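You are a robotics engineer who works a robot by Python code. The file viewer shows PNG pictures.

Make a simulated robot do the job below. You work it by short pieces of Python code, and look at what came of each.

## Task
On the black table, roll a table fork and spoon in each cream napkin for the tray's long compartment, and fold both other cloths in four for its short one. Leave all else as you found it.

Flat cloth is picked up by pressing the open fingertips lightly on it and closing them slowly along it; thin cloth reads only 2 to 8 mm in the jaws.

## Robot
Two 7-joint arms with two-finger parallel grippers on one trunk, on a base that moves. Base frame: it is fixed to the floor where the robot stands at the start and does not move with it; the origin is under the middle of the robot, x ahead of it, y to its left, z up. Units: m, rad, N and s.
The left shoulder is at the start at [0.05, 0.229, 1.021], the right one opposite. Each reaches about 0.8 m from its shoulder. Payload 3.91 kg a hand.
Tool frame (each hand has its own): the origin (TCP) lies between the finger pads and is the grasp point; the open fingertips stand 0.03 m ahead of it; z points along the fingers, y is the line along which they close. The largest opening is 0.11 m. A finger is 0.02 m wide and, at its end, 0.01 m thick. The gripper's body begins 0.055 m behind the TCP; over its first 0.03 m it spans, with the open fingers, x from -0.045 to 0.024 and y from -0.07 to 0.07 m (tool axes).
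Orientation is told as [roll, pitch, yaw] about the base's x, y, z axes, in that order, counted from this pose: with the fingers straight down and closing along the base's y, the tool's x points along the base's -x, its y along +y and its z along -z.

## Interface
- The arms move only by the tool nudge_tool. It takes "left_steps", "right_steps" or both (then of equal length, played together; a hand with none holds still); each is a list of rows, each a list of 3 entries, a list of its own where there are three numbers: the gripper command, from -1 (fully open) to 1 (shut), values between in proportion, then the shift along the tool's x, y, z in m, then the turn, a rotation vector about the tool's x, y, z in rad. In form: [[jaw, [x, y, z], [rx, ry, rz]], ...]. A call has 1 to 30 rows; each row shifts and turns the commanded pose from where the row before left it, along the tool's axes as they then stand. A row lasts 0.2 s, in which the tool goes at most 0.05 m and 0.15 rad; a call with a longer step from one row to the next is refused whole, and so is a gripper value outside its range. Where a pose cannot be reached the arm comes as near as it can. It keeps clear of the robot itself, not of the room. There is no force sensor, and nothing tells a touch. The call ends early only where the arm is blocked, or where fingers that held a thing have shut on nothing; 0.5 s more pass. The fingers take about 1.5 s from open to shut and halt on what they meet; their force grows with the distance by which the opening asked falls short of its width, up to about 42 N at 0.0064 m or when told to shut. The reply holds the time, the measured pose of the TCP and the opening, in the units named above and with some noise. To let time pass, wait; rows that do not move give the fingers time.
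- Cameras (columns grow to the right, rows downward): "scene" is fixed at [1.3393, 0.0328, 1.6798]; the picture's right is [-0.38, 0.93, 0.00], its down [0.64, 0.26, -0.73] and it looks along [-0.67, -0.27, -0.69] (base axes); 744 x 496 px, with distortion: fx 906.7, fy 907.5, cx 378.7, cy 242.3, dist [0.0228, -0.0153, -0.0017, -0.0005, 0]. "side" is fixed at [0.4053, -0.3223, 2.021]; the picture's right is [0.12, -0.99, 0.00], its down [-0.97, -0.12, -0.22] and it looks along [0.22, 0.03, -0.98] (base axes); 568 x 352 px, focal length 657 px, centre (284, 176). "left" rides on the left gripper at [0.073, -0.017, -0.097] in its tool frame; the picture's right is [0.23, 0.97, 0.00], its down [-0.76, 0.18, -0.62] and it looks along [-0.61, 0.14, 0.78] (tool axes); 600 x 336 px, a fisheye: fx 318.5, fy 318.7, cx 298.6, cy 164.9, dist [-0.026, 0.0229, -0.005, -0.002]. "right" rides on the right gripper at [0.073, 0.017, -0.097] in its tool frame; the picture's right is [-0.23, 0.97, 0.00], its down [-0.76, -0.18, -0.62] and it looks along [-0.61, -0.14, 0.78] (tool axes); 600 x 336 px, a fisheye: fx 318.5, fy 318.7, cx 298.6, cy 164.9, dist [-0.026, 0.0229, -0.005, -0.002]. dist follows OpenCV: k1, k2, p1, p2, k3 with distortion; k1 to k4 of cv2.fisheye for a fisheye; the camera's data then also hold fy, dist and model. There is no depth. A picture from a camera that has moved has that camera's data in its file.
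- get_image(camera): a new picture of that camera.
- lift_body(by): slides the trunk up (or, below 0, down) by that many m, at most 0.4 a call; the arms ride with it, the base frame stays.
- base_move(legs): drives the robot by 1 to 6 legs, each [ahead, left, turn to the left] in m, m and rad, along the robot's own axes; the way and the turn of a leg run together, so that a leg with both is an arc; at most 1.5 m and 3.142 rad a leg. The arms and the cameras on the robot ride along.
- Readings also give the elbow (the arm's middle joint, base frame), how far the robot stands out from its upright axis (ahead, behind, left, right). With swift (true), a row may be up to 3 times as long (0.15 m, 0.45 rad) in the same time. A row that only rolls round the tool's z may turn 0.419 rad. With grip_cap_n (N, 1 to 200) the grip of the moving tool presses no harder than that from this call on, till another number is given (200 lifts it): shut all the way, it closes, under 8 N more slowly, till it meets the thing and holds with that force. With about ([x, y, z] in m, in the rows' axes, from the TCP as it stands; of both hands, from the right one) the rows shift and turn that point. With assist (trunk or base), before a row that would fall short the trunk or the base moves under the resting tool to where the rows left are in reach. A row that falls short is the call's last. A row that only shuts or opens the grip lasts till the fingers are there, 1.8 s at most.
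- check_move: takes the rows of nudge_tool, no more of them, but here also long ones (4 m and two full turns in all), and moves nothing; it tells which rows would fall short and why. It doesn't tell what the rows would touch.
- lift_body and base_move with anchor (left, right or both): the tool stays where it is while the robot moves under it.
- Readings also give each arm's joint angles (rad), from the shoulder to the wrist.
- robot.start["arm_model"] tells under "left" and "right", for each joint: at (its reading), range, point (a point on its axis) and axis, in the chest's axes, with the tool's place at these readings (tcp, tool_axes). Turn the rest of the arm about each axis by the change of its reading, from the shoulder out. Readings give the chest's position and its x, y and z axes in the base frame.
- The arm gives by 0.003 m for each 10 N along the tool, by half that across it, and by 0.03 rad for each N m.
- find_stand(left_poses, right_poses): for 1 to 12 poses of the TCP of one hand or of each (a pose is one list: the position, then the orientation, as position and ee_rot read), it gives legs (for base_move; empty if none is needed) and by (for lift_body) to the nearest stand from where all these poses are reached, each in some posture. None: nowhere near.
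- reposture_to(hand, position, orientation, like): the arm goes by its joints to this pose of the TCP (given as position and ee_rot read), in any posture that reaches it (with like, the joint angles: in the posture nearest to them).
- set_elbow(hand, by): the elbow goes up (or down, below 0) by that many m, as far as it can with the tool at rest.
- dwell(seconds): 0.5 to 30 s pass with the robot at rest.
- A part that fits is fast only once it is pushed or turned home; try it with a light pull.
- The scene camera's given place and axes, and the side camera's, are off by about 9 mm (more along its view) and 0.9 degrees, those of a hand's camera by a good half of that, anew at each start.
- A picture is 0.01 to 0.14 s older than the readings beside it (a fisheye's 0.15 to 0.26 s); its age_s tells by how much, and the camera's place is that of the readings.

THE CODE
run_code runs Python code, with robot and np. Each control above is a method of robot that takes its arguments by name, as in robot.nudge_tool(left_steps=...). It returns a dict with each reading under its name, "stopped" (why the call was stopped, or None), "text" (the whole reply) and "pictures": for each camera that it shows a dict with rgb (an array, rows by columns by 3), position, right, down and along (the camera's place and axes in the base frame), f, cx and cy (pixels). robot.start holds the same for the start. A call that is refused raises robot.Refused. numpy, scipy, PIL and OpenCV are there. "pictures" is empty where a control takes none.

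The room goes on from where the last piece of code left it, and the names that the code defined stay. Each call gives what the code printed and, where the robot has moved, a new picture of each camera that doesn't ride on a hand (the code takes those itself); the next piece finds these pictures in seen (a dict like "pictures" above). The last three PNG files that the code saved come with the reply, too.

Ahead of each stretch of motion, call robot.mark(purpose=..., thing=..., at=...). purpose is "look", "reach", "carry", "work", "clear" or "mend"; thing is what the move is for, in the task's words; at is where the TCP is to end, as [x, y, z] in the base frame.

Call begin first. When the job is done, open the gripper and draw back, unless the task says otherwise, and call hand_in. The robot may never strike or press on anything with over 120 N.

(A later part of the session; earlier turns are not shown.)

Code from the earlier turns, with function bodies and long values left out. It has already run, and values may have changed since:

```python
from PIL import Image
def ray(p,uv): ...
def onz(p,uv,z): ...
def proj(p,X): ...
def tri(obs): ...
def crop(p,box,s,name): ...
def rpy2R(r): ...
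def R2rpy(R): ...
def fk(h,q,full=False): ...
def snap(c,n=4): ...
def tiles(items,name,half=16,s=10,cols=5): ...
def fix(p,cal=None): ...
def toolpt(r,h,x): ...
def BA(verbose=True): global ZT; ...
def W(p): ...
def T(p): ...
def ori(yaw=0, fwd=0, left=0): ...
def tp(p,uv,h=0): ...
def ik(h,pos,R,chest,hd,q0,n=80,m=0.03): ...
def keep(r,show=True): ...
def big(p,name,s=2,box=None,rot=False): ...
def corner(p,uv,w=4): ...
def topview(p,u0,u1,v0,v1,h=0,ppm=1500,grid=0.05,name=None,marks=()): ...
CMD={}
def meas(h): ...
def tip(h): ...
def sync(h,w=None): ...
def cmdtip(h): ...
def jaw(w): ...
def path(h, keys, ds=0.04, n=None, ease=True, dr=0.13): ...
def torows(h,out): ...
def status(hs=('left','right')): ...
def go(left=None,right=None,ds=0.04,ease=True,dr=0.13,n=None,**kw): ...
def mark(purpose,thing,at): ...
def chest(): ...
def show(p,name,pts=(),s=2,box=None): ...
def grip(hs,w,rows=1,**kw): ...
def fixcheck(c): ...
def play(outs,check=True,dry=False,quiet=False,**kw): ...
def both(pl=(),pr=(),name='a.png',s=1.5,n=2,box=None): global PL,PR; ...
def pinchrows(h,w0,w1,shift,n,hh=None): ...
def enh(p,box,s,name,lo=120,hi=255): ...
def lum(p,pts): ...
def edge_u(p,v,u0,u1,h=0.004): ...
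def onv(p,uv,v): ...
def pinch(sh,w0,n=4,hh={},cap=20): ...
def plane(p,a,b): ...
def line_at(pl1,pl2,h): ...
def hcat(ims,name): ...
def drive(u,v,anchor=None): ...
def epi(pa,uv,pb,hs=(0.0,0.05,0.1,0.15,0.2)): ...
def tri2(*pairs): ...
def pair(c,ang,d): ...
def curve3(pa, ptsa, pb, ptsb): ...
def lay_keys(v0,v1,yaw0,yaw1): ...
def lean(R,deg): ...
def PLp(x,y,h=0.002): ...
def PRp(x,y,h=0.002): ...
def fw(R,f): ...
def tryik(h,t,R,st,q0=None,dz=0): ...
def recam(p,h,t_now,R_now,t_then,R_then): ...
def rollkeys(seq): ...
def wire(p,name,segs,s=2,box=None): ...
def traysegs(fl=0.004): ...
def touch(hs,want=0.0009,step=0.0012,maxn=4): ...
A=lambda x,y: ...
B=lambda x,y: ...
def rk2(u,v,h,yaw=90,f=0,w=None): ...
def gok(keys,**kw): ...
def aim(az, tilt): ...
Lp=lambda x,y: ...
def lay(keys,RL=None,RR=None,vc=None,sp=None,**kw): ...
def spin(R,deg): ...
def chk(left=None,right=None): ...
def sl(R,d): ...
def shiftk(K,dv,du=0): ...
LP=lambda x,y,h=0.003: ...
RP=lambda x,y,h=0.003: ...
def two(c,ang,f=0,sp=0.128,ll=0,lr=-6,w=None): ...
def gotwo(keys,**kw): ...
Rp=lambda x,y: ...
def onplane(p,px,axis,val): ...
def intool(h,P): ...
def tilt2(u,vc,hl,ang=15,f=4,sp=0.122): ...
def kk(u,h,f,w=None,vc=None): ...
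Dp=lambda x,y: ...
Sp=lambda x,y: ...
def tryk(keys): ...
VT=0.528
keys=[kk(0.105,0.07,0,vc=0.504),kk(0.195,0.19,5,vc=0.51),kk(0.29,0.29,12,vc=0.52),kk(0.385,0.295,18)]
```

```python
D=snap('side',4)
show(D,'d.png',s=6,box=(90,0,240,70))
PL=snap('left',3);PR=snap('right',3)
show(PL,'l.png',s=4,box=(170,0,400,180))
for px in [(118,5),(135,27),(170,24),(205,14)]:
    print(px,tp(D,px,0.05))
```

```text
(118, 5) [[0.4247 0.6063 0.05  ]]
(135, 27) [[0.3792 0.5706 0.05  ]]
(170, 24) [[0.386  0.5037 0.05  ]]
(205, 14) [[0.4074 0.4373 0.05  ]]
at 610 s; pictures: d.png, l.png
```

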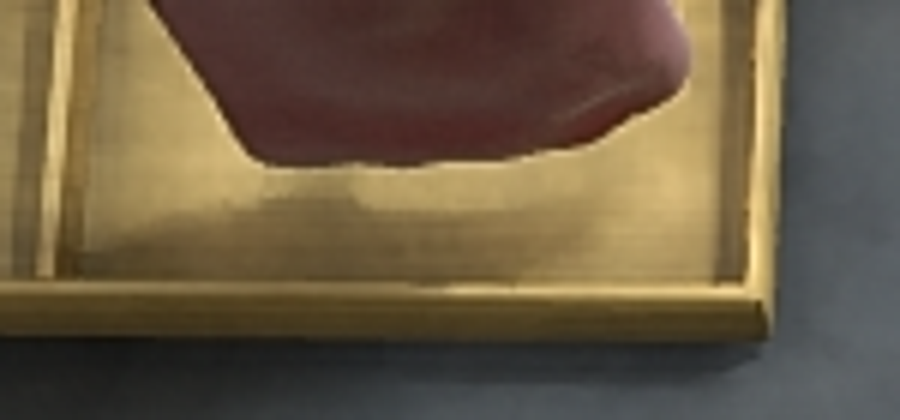

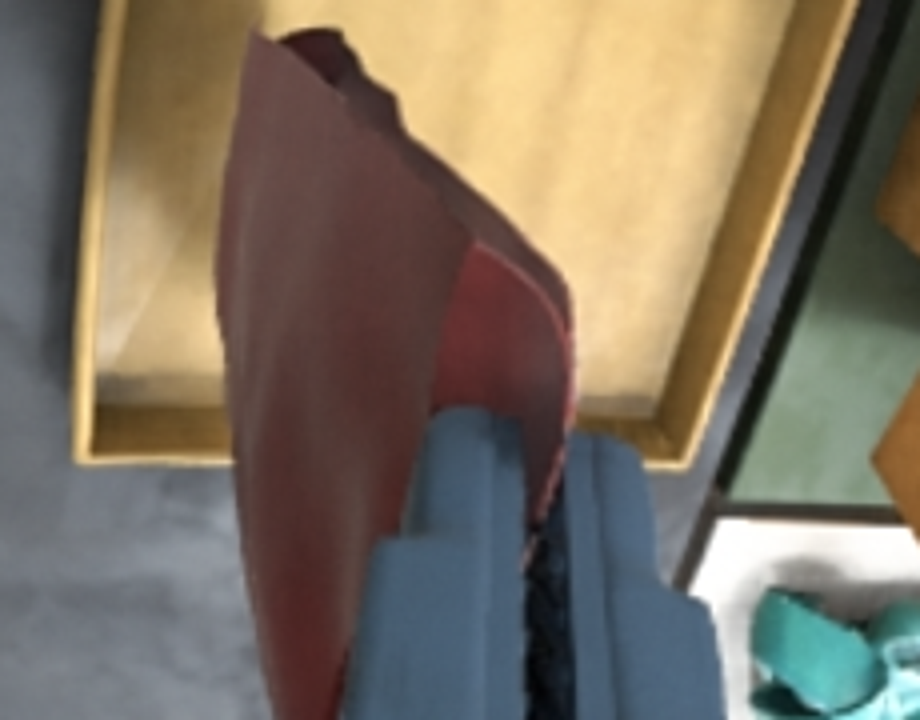

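```python
print(tri2((PL,(233.8,7.0)),(D,(132,26.2))))
print(tp(D,(204,14),0.06),tp(D,(190,23),0.06),tp(D,(160,27),0.06))
# tray check in side cam
print('rim corner',tp(D,(90+755/6-.5,290/6-.5),0.036),'divider',tp(D,(90+45/6-.5,275/6-.5),0.036))
```

```text
(array([0.3865, 0.5766, 0.0444]), [0.0032, 0.0032])
[[0.4025 0.4378 0.06  ]] [[0.3837 0.4637 0.06  ]] [[0.375  0.5205 0.06  ]]
rim corner [[0.344  0.4167 0.036 ]] divider [[0.3469 0.6453 0.036 ]]
at 610 s; pictures: none, as the robot has not moved
```

```python
VT=0.538
mark('work','red cloth (second fold, in the short compartment)',(0.44,VT,0.012))
keys=[kk(0.371,0.268,16),kk(0.386,0.24,17),kk(0.44,0.18,22),kk(0.527,0.097,30)]
gotwo(keys,ds=0.018)
both(name='b.png',n=2)
D=snap('side',3);show(D,'d.png',s=6,box=(90,0,240,70))
```

```text
t 613.8 rows 16
left tip [0.5288 0.5988 0.0978] meas-cmd mm [ 1.8 -0.2  0.8] rot [ 0.003 -0.003 -0.   ] w 0.003 q [1.52, 0.288, -1.684, 0.983, 1.262, -1.014, -0.771]
right tip [0.5266 0.4772 0.0963] meas-cmd mm [-0.4  0.2 -0.7] rot [0.002 0.002 0.002] w 0.0023 q [1.573, -0.021, -1.862, 0.728, 1.436, -0.97, -0.721]
at 614 s; pictures: scene, side, b.png, d.png
```

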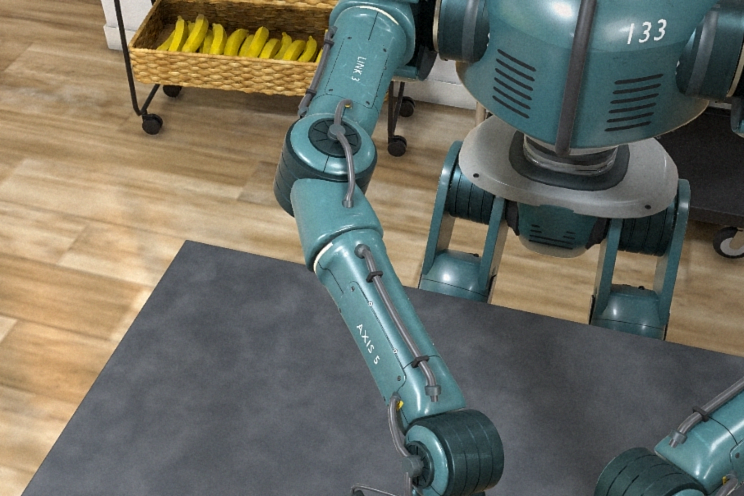

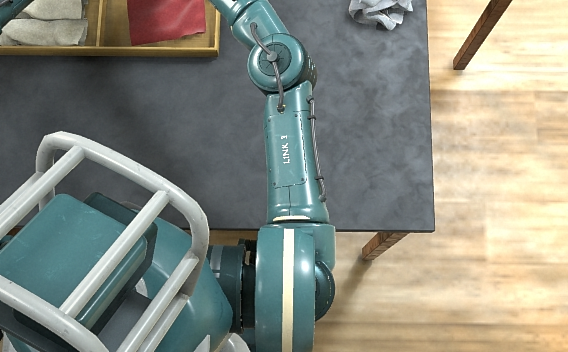

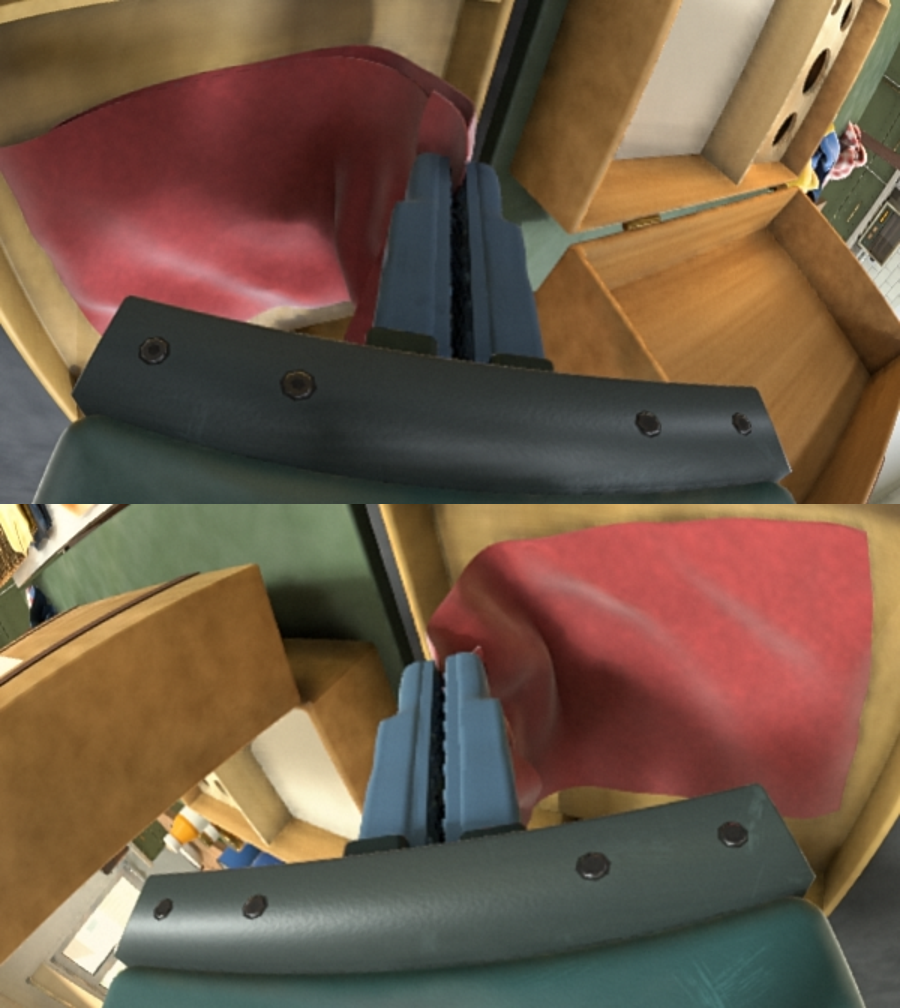

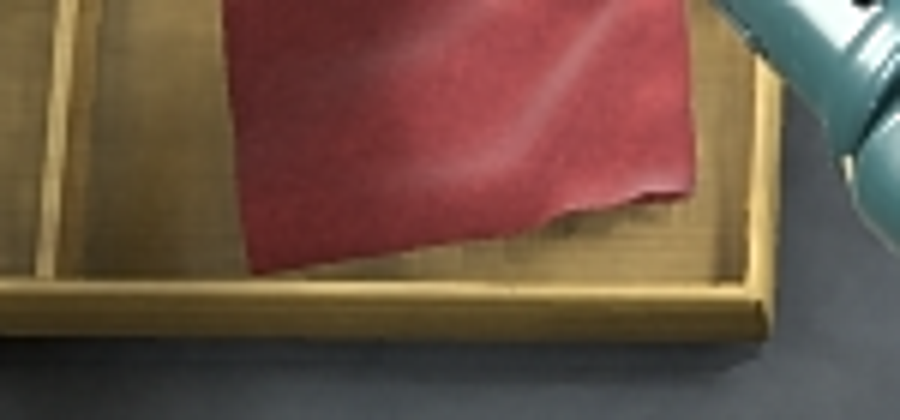

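```python
z=lambda x,y:(90+x/6-.5,y/6-.5)
print('BL',tp(D,z(252,273),0.008),'BR',tp(D,z(694,195),0.010),'L',tp(D,z(222,2),0.008),'R',tp(D,z(688,5),0.008))
print('right cam BR',PRp(865,532,0.01),'edge',PRp(700,521,0.008),PRp(600,529,0.008),PRp(500,545,0.012))
print('left cam edge',PLp(10,147,0.008),PLp(130,92,0.008),PLp(250,64,0.008),PLp(340,47,0.012))
a=topview(PL,0.33,0.6,0.40,0.67,h=0.008,ppm=1800);b=topview(PR,0.33,0.6,0.40,0.67,h=0.008,ppm=1800)
c=Image.new('RGB',(a.width*2,a.height));c.paste(a,(0,0));c.paste(b,(a.width,0));c.save('t.png')
status()
```

```text
BL [[0.3604 0.586  0.008 ]] BR [[0.3885 0.4412 0.01  ]] L [[0.4573 0.602  0.008 ]] R [[0.4576 0.446  0.008 ]]
right cam BR [0.3909 0.4441 0.01  ] edge [0.4568 0.4504 0.008 ] [0.498  0.4564 0.008 ] [0.5429 0.4628 0.012 ]
left cam edge [0.3745 0.5864 0.008 ] [0.4323 0.6    0.008 ] [0.4831 0.6059 0.008 ] [0.5205 0.6131 0.012 ]
left tip [0.5288 0.5988 0.0978] meas-cmd mm [ 1.8 -0.2  0.8] rot [ 0.003 -0.003 -0.   ] w 0.003 q [1.52, 0.288, -1.684, 0.983, 1.262, -1.014, -0.771]
right tip [0.5266 0.4772 0.0963] meas-cmd mm [-0.4  0.2 -0.7] rot [0.002 0.002 0.002] w 0.0023 q [1.573, -0.021, -1.862, 0.728, 1.436, -0.97, -0.721]
at 614 s; pictures: t.png
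```

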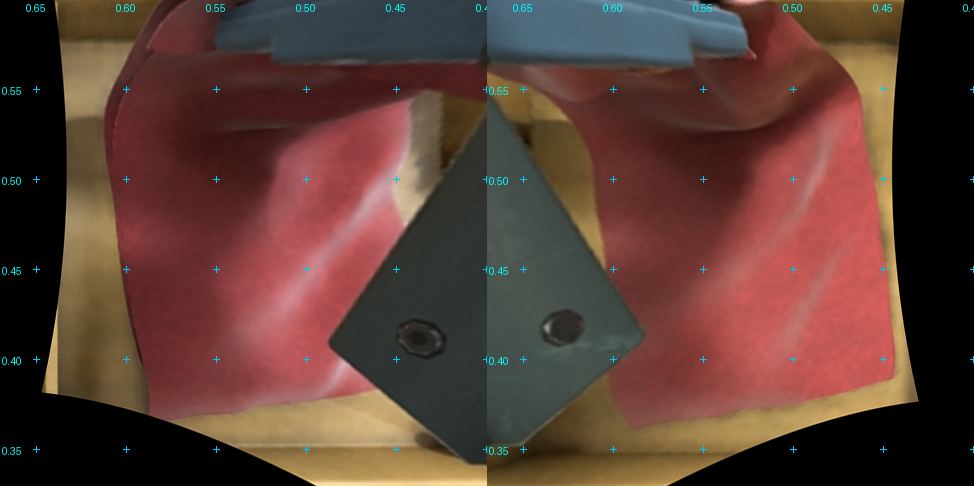

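```python
def RL_(ang,f): return fw(lean(ori(ang-180),-3),f)
def RR_(ang,f): return fw(lean(ori(ang),-3),f)
Lk=[((0.497,0.592,0.083),RL_(93,22),None),((0.465,0.584,0.057),RL_(96,12),None),((0.444,0.579,0.032),RL_(98,4),None),((0.435,0.577,0.017),RL_(98,0),None)]
Rk=[((0.508,0.472,0.078),RR_(93,23),None),((0.483,0.466,0.054),RR_(96,15),None),((0.466,0.462,0.031),RR_(98,8),None),((0.457,0.461,0.017),RR_(98,5),None)]
go(left=Lk,right=Rk,ds=0.014,dr=0.07)
both(name='b.png',n=2)
D=snap('side',3);show(D,'d.png',s=6,box=(90,0,240,70))
```

```text
t 616.6 rows 11
left tip [0.4374 0.5764 0.0192] meas-cmd mm [ 2.4 -0.6  2.2] rot [-0.001 -0.004 -0.   ] w 0.003 q [1.408, 0.136, -1.635, 0.726, 1.566, -1.354, -0.838]
right tip [0.4563 0.461  0.0171] meas-cmd mm [-0.7 -0.   0.1] rot [-0.     0.    -0.004] w 0.0023 q [1.414, -0.134, -1.731, 0.386, 1.648, -1.281, -1.187]
at 617 s; pictures: scene, side, b.png, d.png
```

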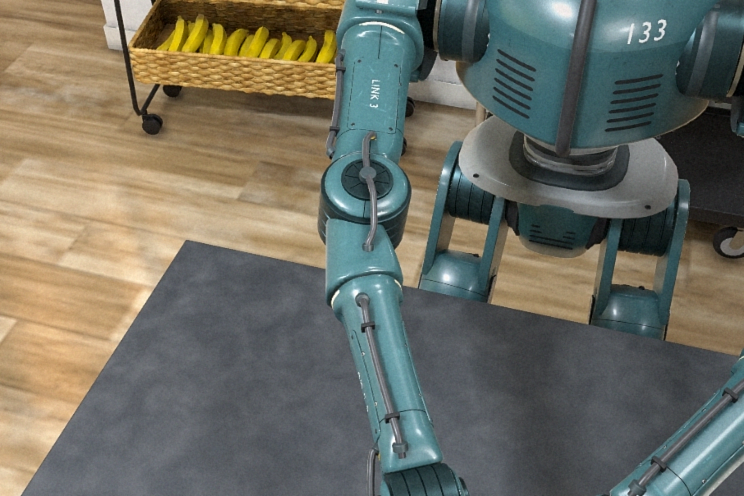

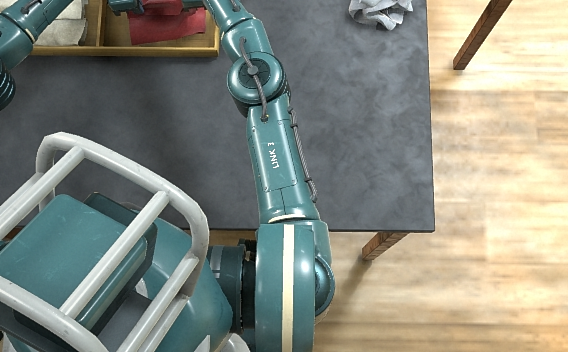

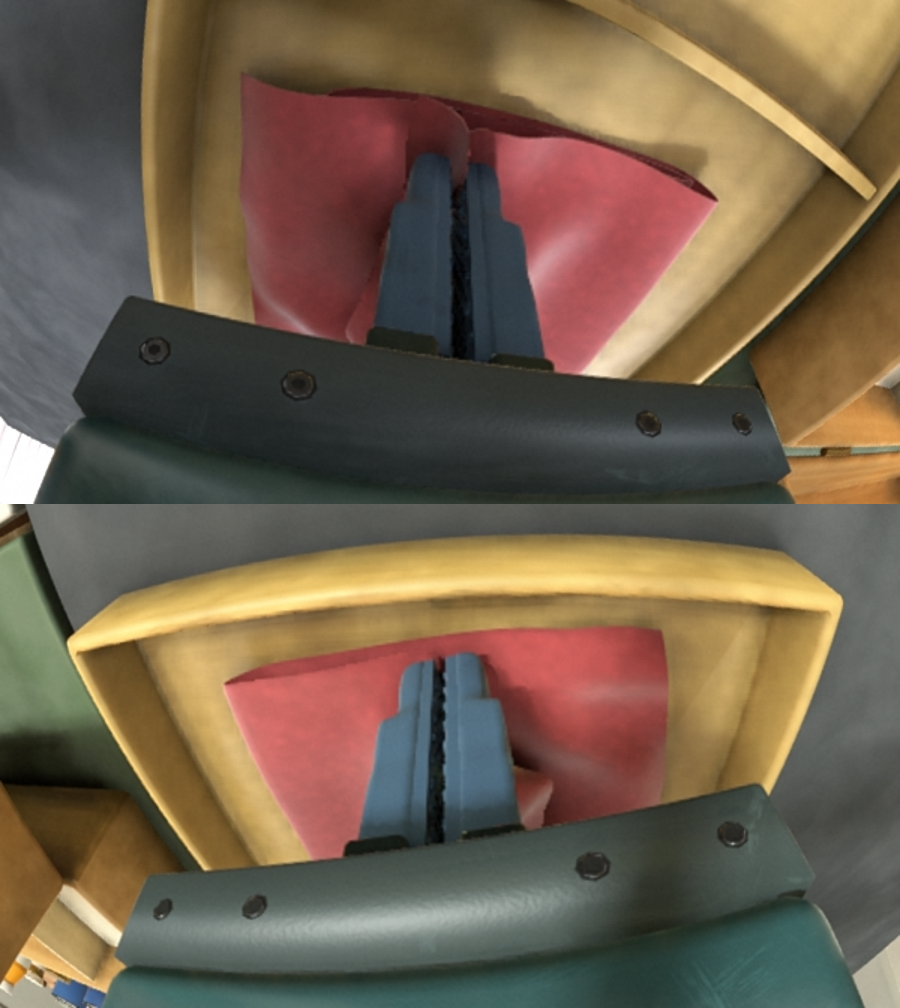

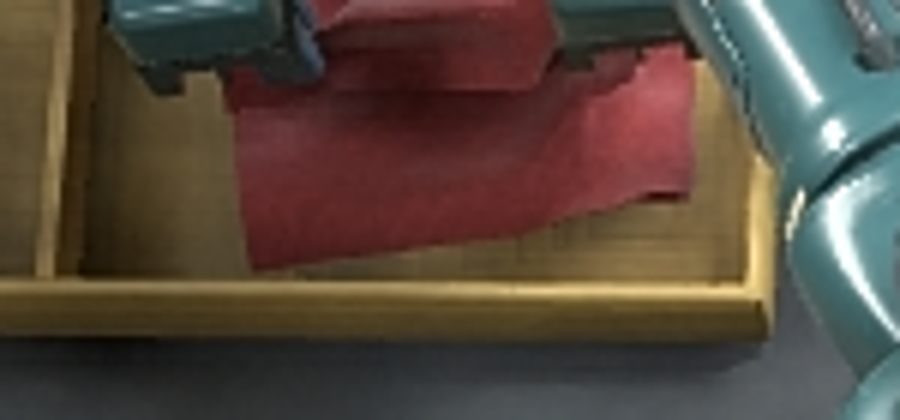

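```python
print('left: fold',PLp(716,200,0.011),'BL',PLp(243,73,0.008),'hem',PLp(418,97,0.015),'pleat',PLp(468,130,0.017))
print('right: fold',PRp(225,684,0.011),'BR',PRp(662,631,0.009),'hem',PRp(488,665,0.017))
print('tray corners',PRp(76,645,0.036),PRp(838,603,0.036),'floor',PRp(137,643,0.006),PRp(772,612,0.006))
print(tp(D,z(232,112),0.012),tp(D,z(540,88),0.015))
show(PL,'l.png',s=5,box=(220,40,400,180));show(PR,'r.png',s=5,box=(220,60,400,220))
```

```text
left: fold [0.534  0.6051 0.011 ] BL [0.3648 0.5881 0.008 ] hem [0.4191 0.6    0.015 ] pleat [0.436  0.5961 0.017 ]
right: fold [0.5398 0.4598 0.011 ] BR [0.3873 0.4476 0.009 ] hem [0.4434 0.4551 0.017 ]
tray corners [0.5775 0.4216 0.036 ] [0.3435 0.421  0.036 ] floor [0.5791 0.4392 0.006 ] [0.3453 0.4395 0.006 ]
[[0.4157 0.5951 0.012 ]] [[0.4237 0.4928 0.015 ]]
at 617 s; pictures: l.png, r.png
```

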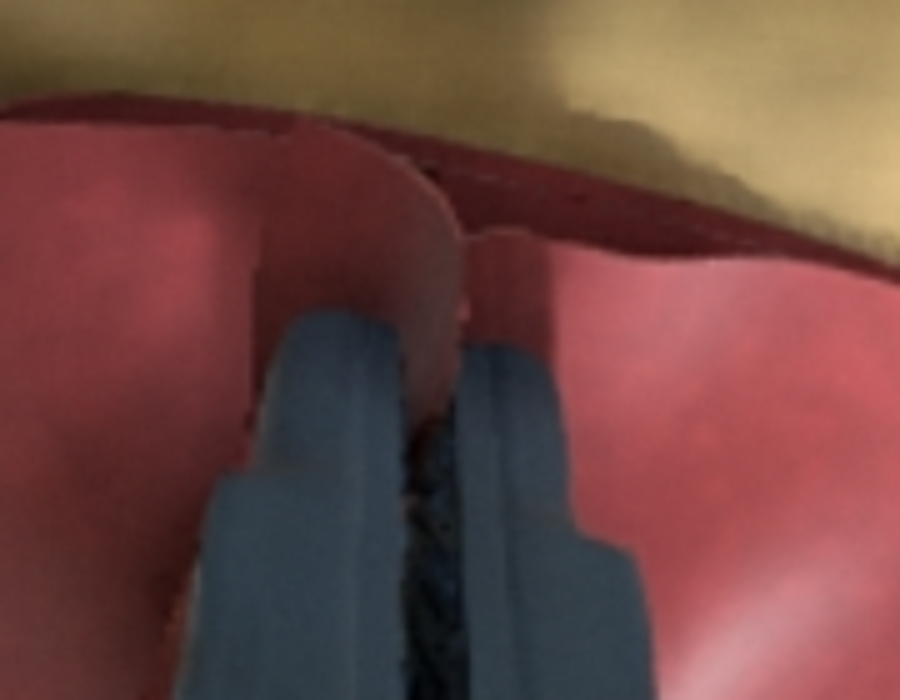

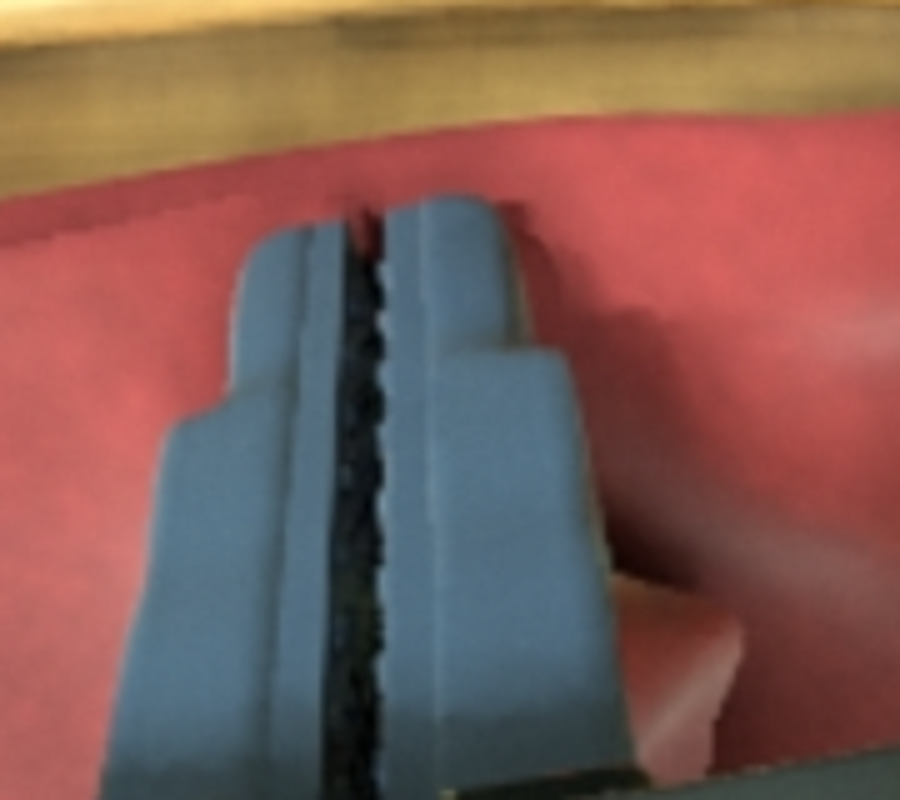

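```python
go(left=[((0.42,0.575,0.017),None,None),((0.406,0.573,0.011),None,None)],right=[((0.456,0.460,0.015),None,None),((0.455,0.459,0.011),RR_(98,4),None)],n=4)
both(name='b.png',n=2)
```

```text
t 617.7 rows 4
left tip [0.4092 0.5727 0.0129] meas-cmd mm [ 3.2 -0.3  1.9] rot [-0.002 -0.011  0.   ] w 0.003 q [1.398, 0.237, -1.646, 0.967, 1.525, -1.333, -0.689]
right tip [0.4553 0.46   0.0139] meas-cmd mm [0.3 1.  2.9] rot [ 0.005 -0.005 -0.   ] w 0.0023 q [1.401, -0.155, -1.721, 0.332, 1.653, -1.288, -1.223]
at 618 s; pictures: scene, side, b.png
```

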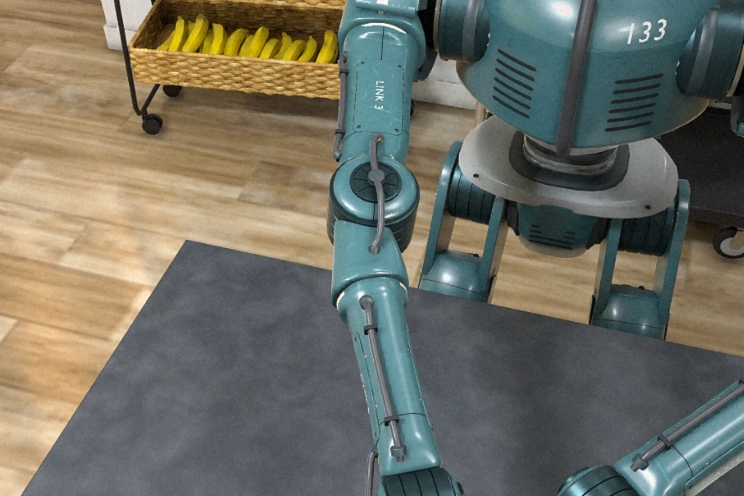

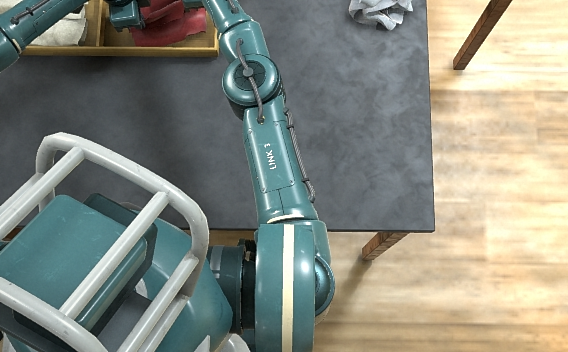

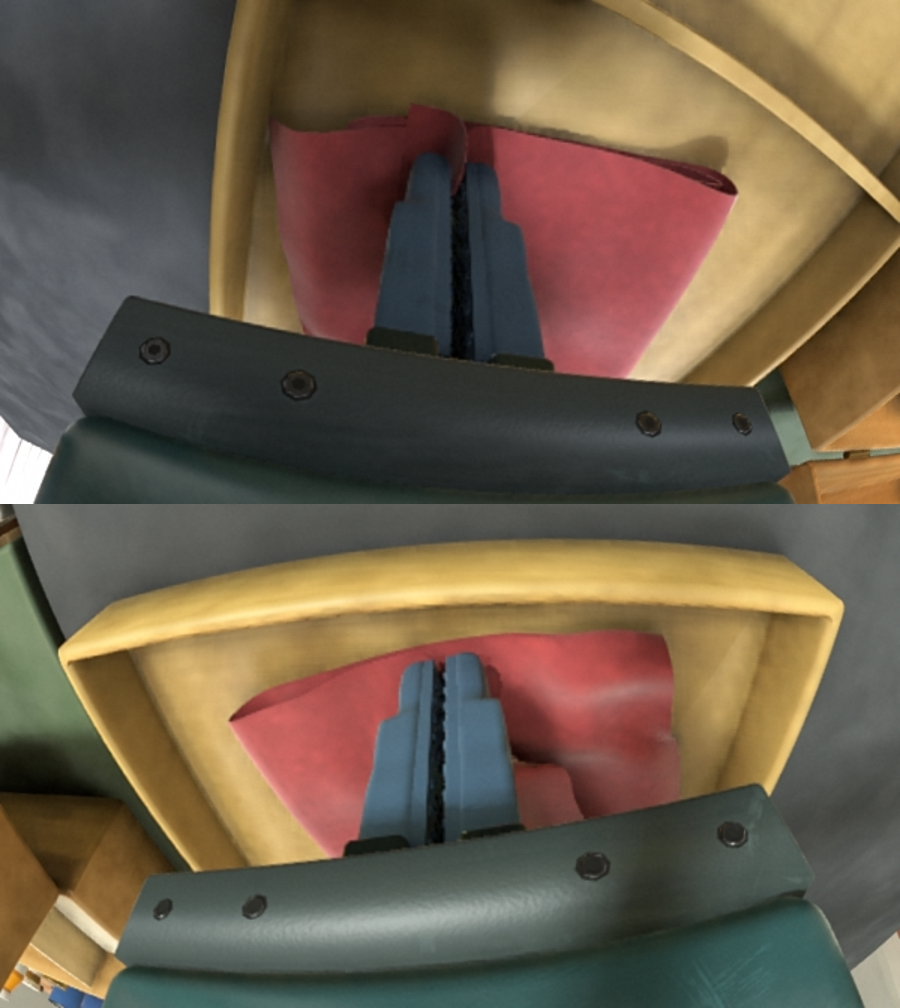

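```python
print('left: fold',PLp(737,195,0.011),'BL',PLp(272,122,0.010),'hem',PLp(411,104,0.013),'pleat',PLp(468,126,0.013))
print('right: fold',PRp(230,720,0.011),'BR',PRp(662,633,0.009),'hem',PRp(498,672,0.014))
show(PL,'l.png',s=4,box=(140,40,400,220));show(PR,'r.png',s=4,box=(220,60,480,220))
D=snap('side',3);show(D,'d.png',s=6,box=(90,0,240,70))
```

```text
left: fold [0.5073 0.6094 0.011 ] BL [0.3512 0.5752 0.01  ] hem [0.3893 0.5955 0.013 ] pleat [0.4067 0.5948 0.013 ]
right: fold [0.5403 0.4726 0.011 ] BR [0.3874 0.4456 0.009 ] hem [0.4397 0.4565 0.014 ]
at 618 s; pictures: l.png, r.png, d.png
```

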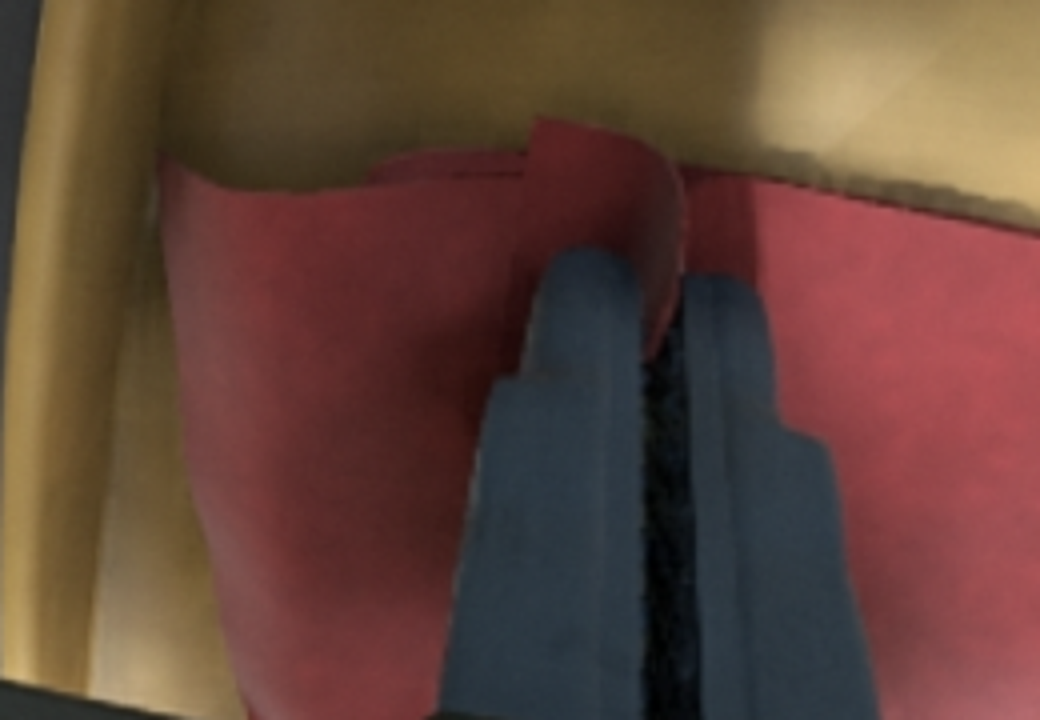

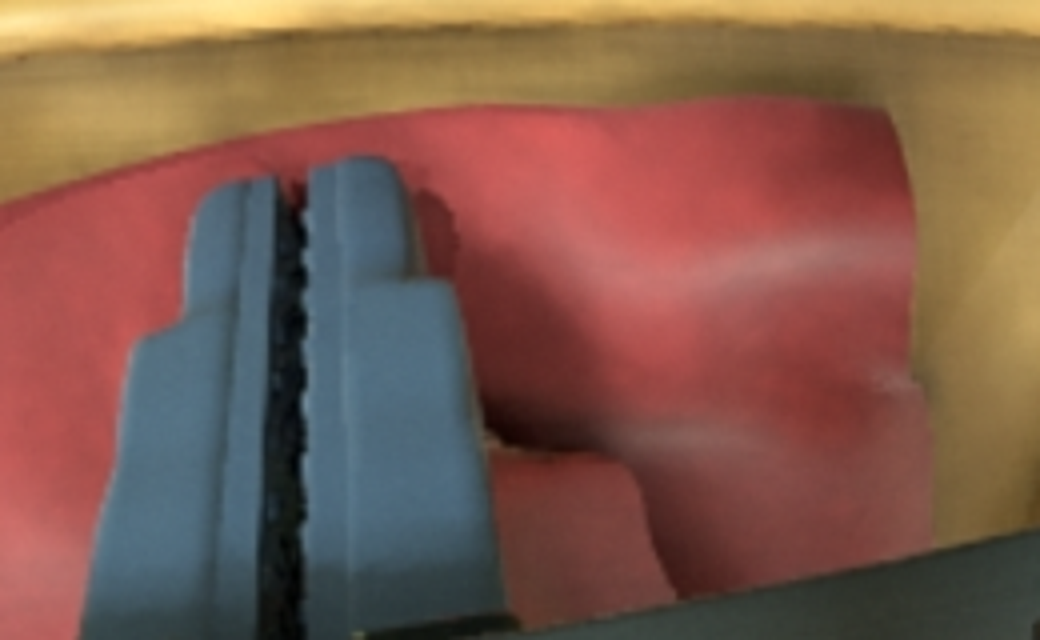

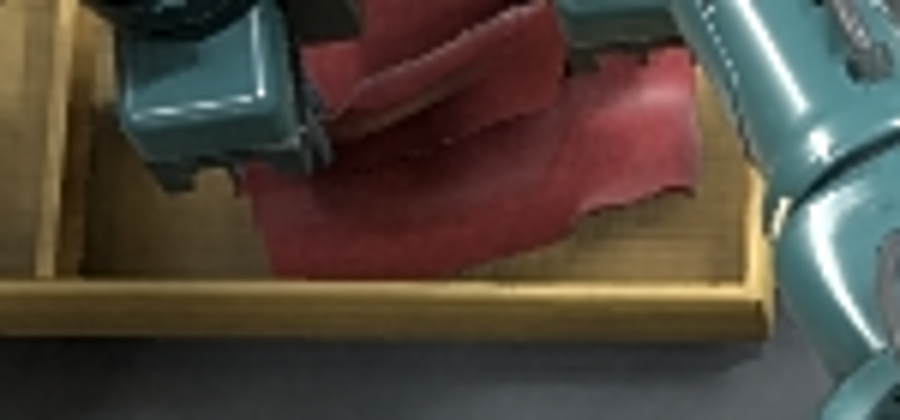

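```python
mark('work','red cloth (smooth the pleats flat)',(0.41,0.515,0.011))
d=np.array([0.985,0.17,0])
outs={'left':[],'right':[]}
tl=cmdtip('left');tr=cmdtip('right');n=8
for i in range(1,n+1):
    a=i/n
    R=RL_(98,0);t=tl-d*0.015*a;t[2]=0.0098;outs['left'].append((W(t)-0.03*R[:,2],R,0.003+0.030*a))
    R=RR_(98,4*max(0,1-1.6*a));t=tr-d*0.027*a;t[2]=0.011;outs['right'].append((W(t)-0.03*R[:,2],R,0.003+0.054*a))
play(outs)
both(name='b.png',n=2)
D=snap('side',3);show(D,'d.png',s=6,box=(90,0,240,70))
```

```text
t 619.7 rows 8
left tip [0.3936 0.5711 0.0115] meas-cmd mm [2.3 0.7 1.7] rot [ 0.002 -0.011  0.004] w 0.0327 q [1.393, 0.276, -1.653, 1.072, 1.504, -1.326, -0.62]
right tip [0.4281 0.4542 0.0129] meas-cmd mm [-0.3 -0.2  1.9] rot [ 0.002  0.    -0.003] w 0.0568 q [1.422, -0.038, -1.756, 0.569, 1.691, -1.325, -1.107]
at 620 s; pictures: scene, side, b.png, d.png
```

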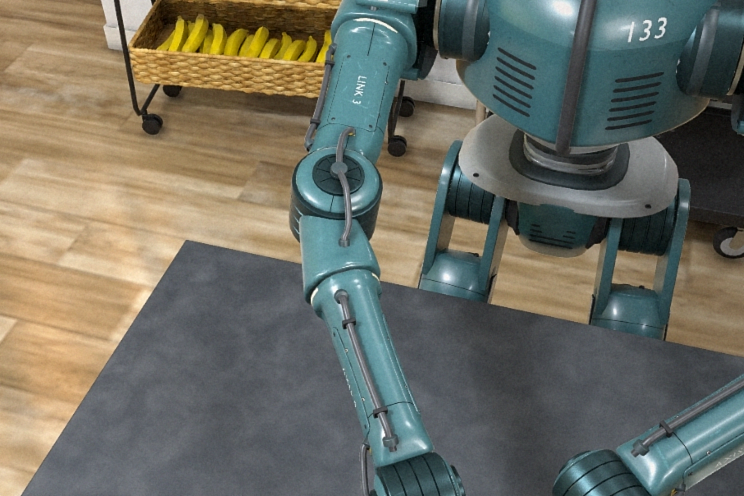

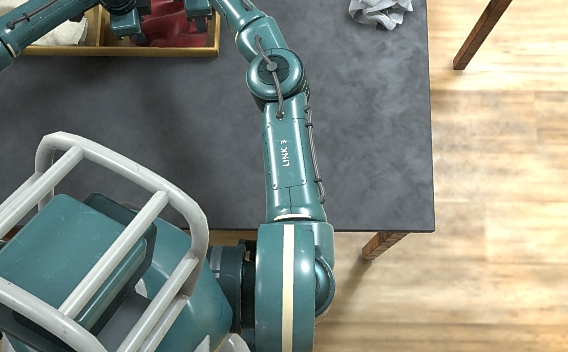

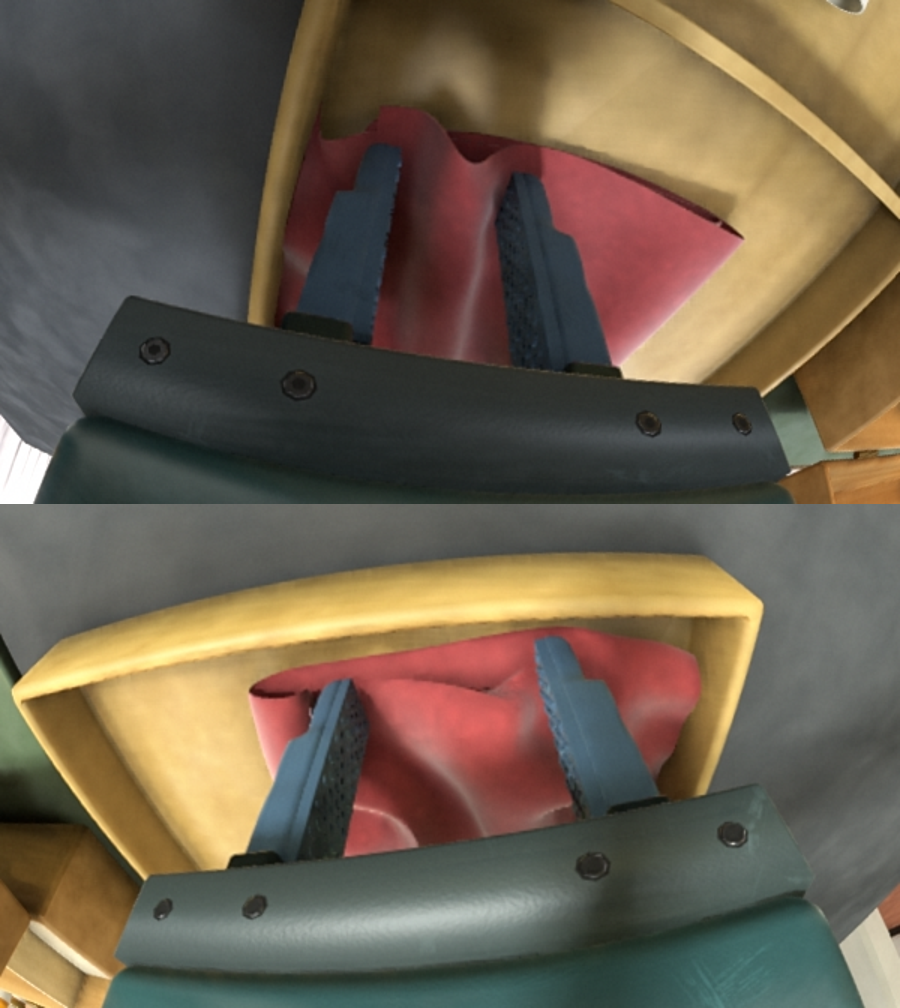

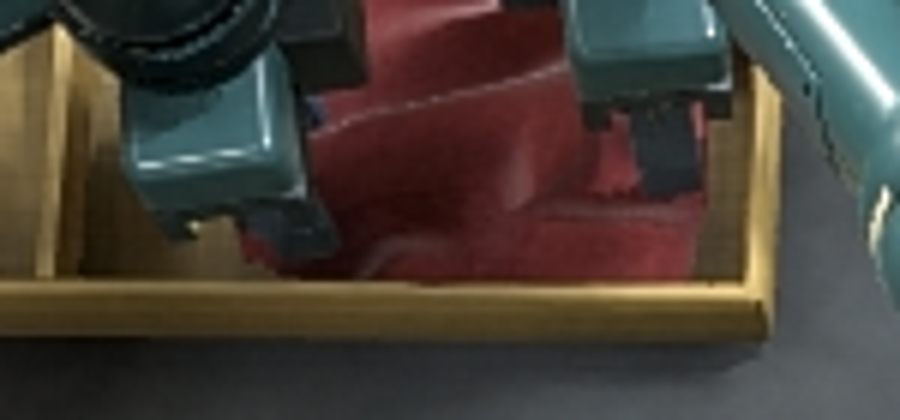

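```python
mark('clear','red cloth',(0.41,0.515,0.11))
go(left=[((0.392,0.571,0.04),None,None),((0.392,0.585,0.12),RL_(95,6),None)],right=[((0.428,0.454,0.04),None,None),((0.42,0.44,0.12),RR_(95,8),None)],ds=0.03)
both(name='b.png',n=3)
D=snap('side',3);show(D,'d.png',s=6,box=(90,0,240,70))
a=topview(PL,0.33,0.6,0.40,0.67,h=0.012,ppm=1800);b=topview(PR,0.33,0.6,0.40,0.67,h=0.012,ppm=1800)
c=Image.new('RGB',(a.width*2,a.height));c.paste(a,(0,0));c.paste(b,(a.width,0));c.save('t.png')
```

```text
t 621.2 rows 5
left tip [0.3941 0.585  0.12  ] meas-cmd mm [ 2.1  0.  -0. ] rot [-0.001 -0.006 -0.001] w 0.033 q [1.58, 0.407, -1.611, 1.311, 1.531, -1.424, -0.578]
right tip [0.4193 0.4397 0.1191] meas-cmd mm [-0.7 -0.3 -0.9] rot [-0.     0.003 -0.005] w 0.0571 q [1.649, 0.204, -1.751, 1.082, 1.648, -1.339, -0.784]
at 621 s; pictures: scene, side, b.png, d.png, t.png
```

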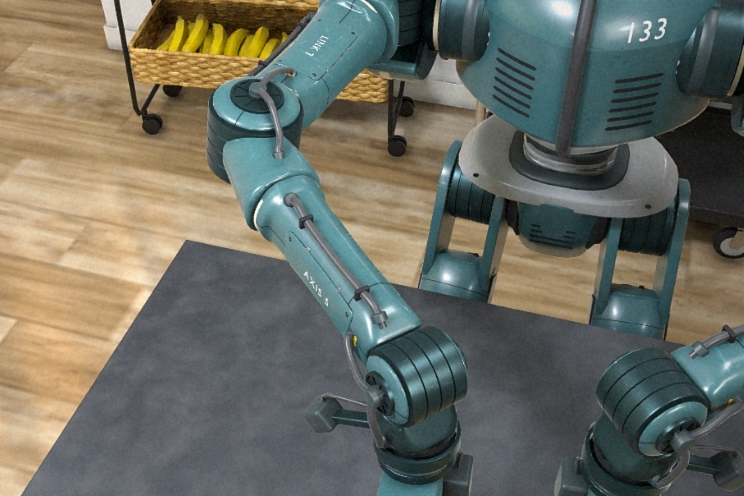

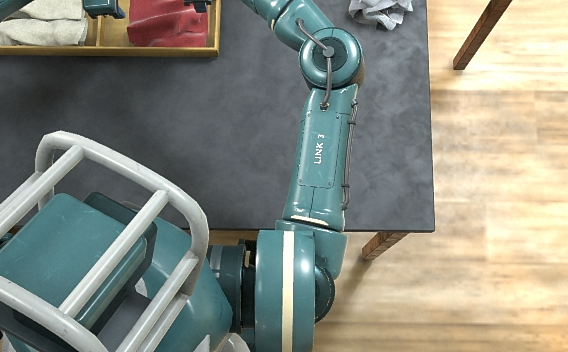

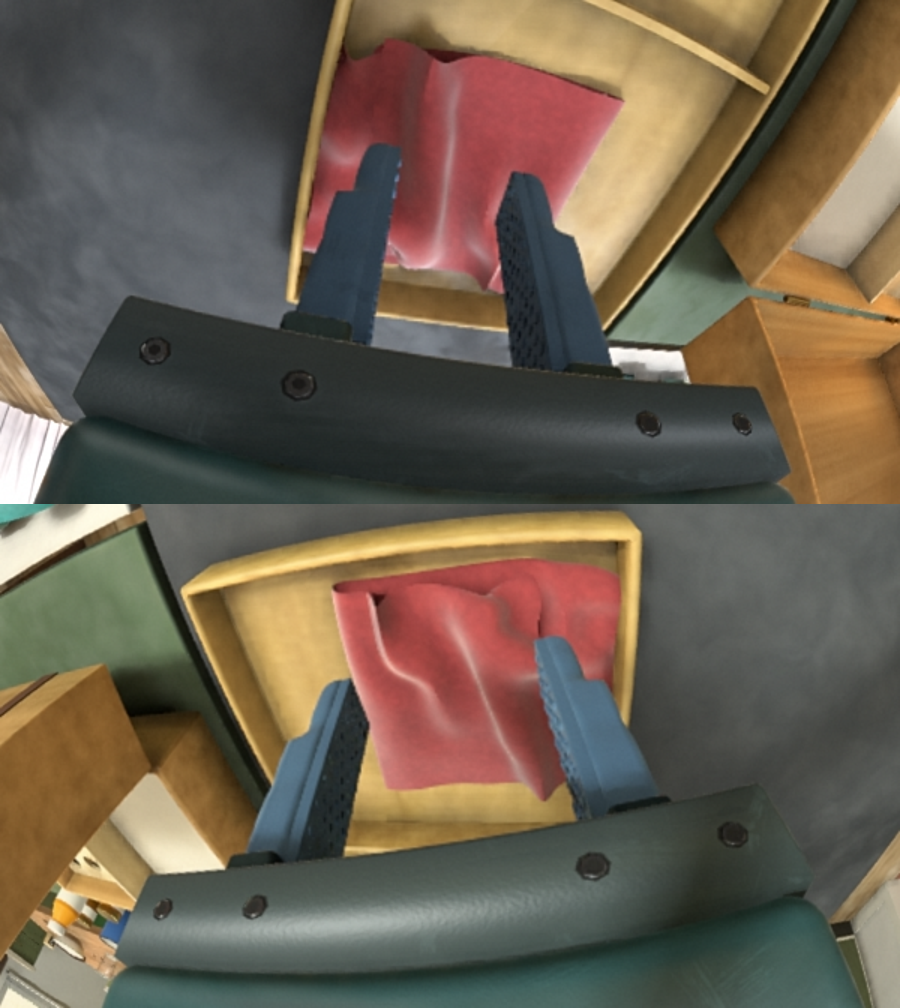

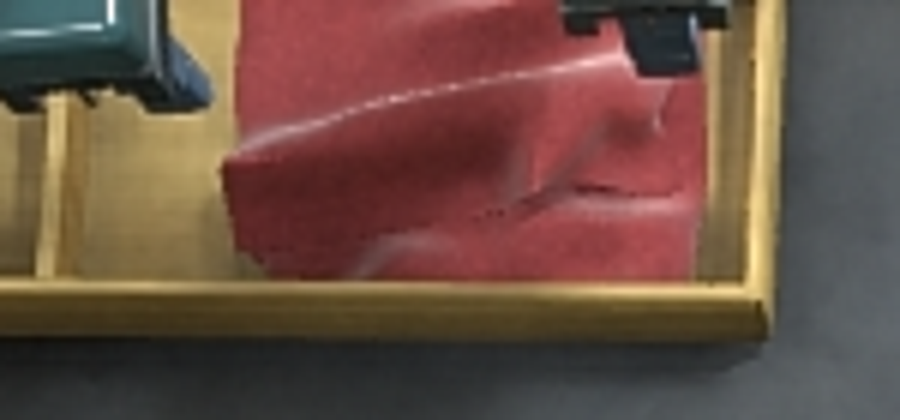

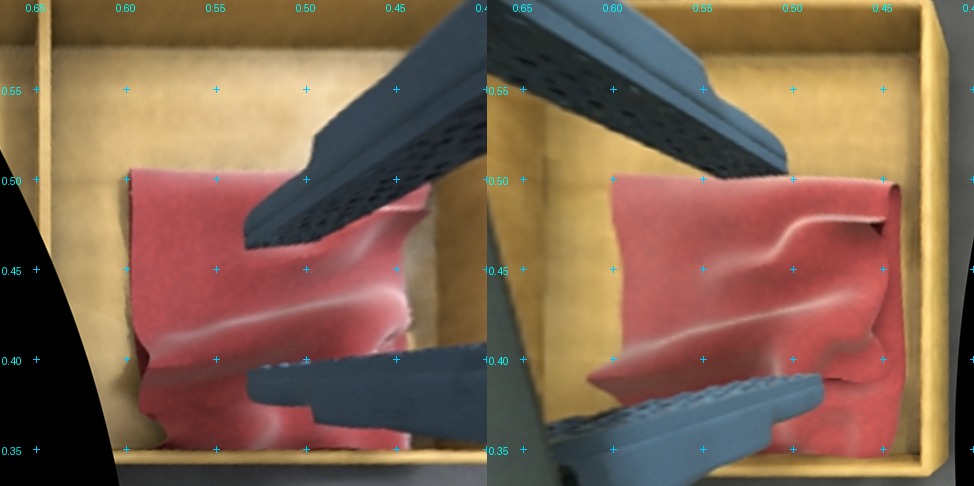

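```python
PL=snap('left',5);PR=snap('right',5)
show(PR,'r.png',s=5,box=(200,15,440,210));show(PL,'l.png',s=5,box=(185,10,425,205))
```

```text
at 621 s; pictures: r.png, l.png
```

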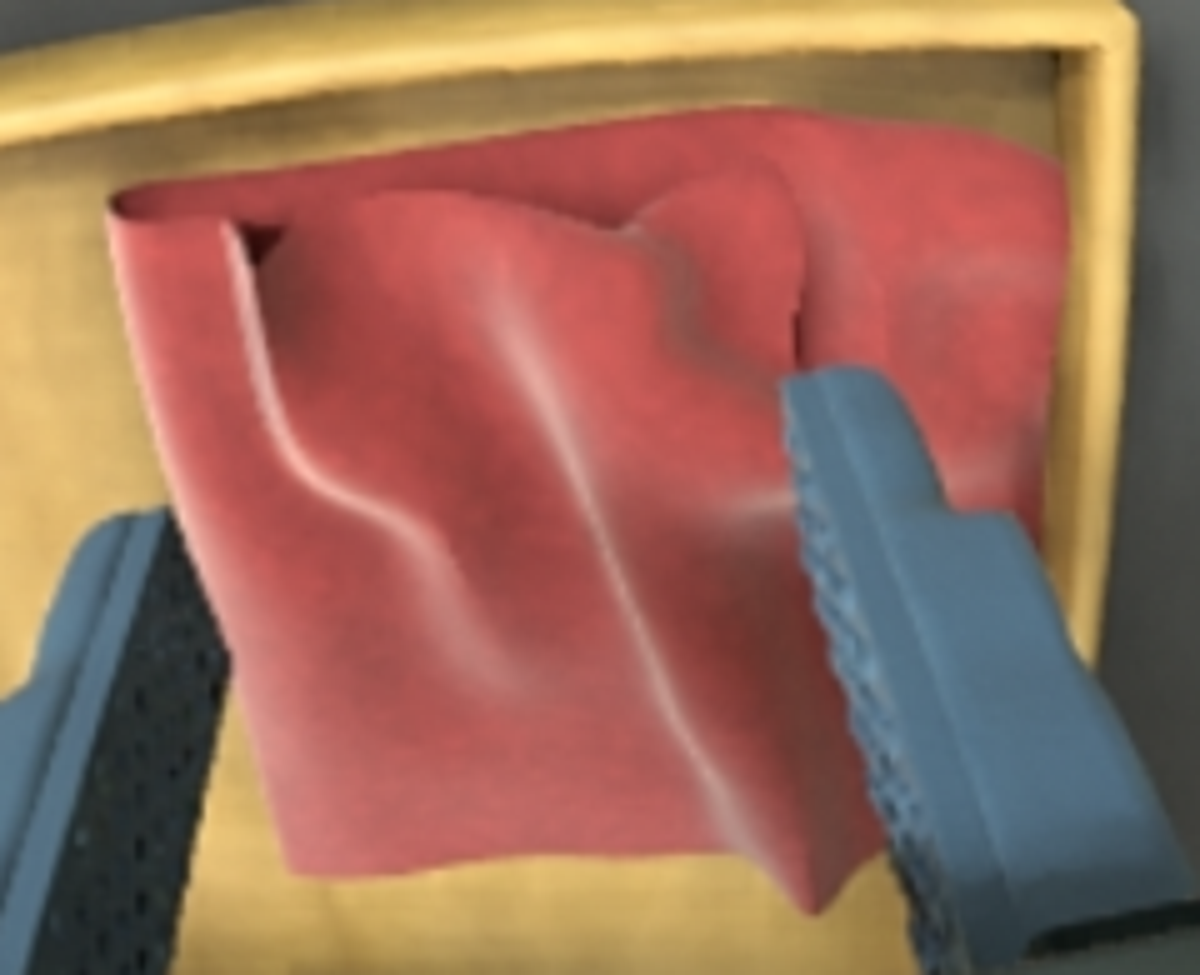

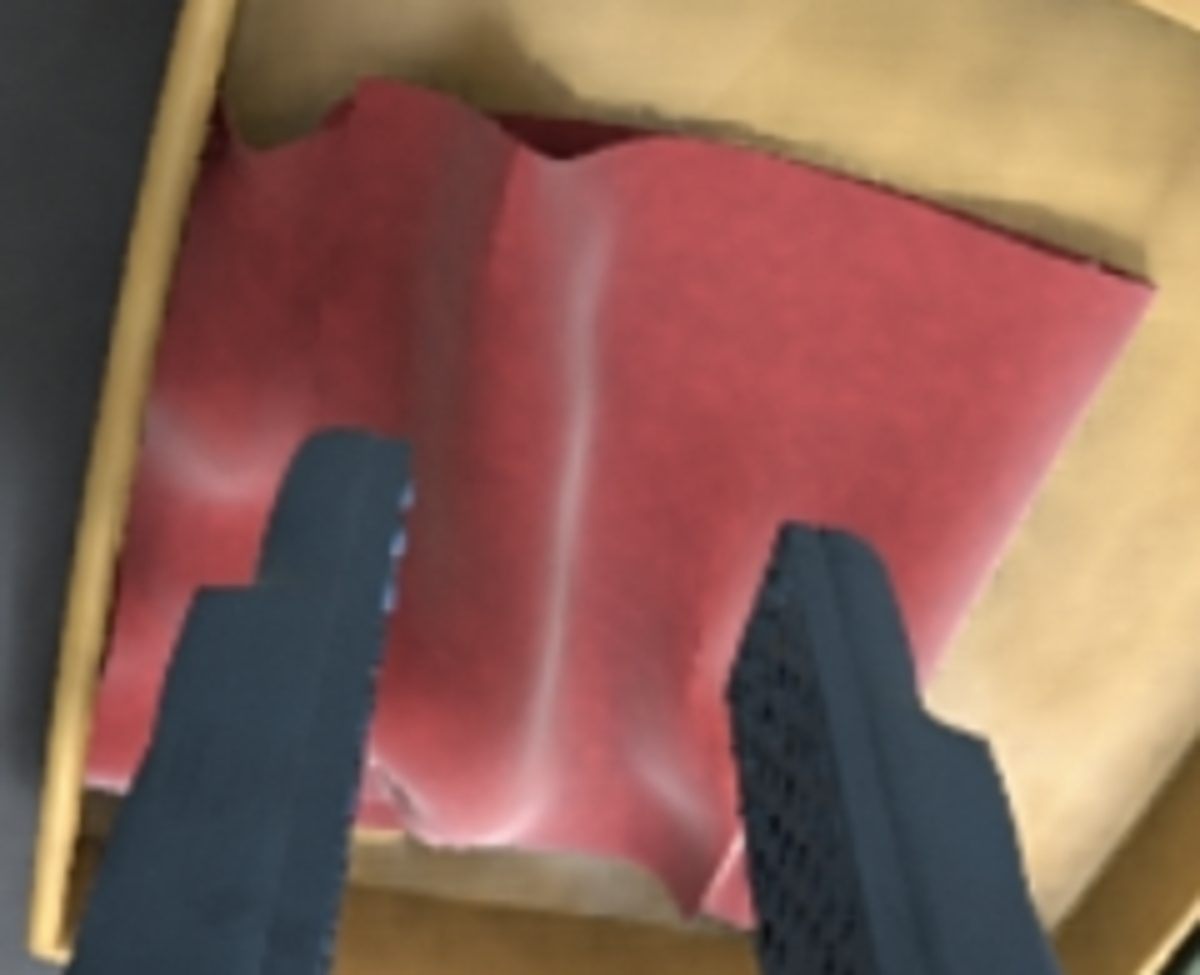

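```python
mark('reach','grey cloth (free corner)',(0.50,0.17,0.004))
go(right=[((0.43,0.32,0.135),ori(50,12),0.045),((0.47,0.18,0.10),ori(0,14),0.034)],ds=0.035,dr=0.14)
PR=snap('right',4);show(PR,'r.png',s=2)
topview(PR,0.38,0.63,-0.02,0.26,h=0.003,ppm=3000,grid=0.02,name='t.png')
```

```text
t 624.3 rows 13
right tip [0.469  0.1792 0.099 ] meas-cmd mm [-1.  -0.8 -1. ] rot [ 0.004  0.    -0.005] w 0.035 q [1.607, 0.649, -1.766, 1.044, 1.59, -1.21, 0.408]
at 624 s; pictures: scene, side, r.png, t.png
```

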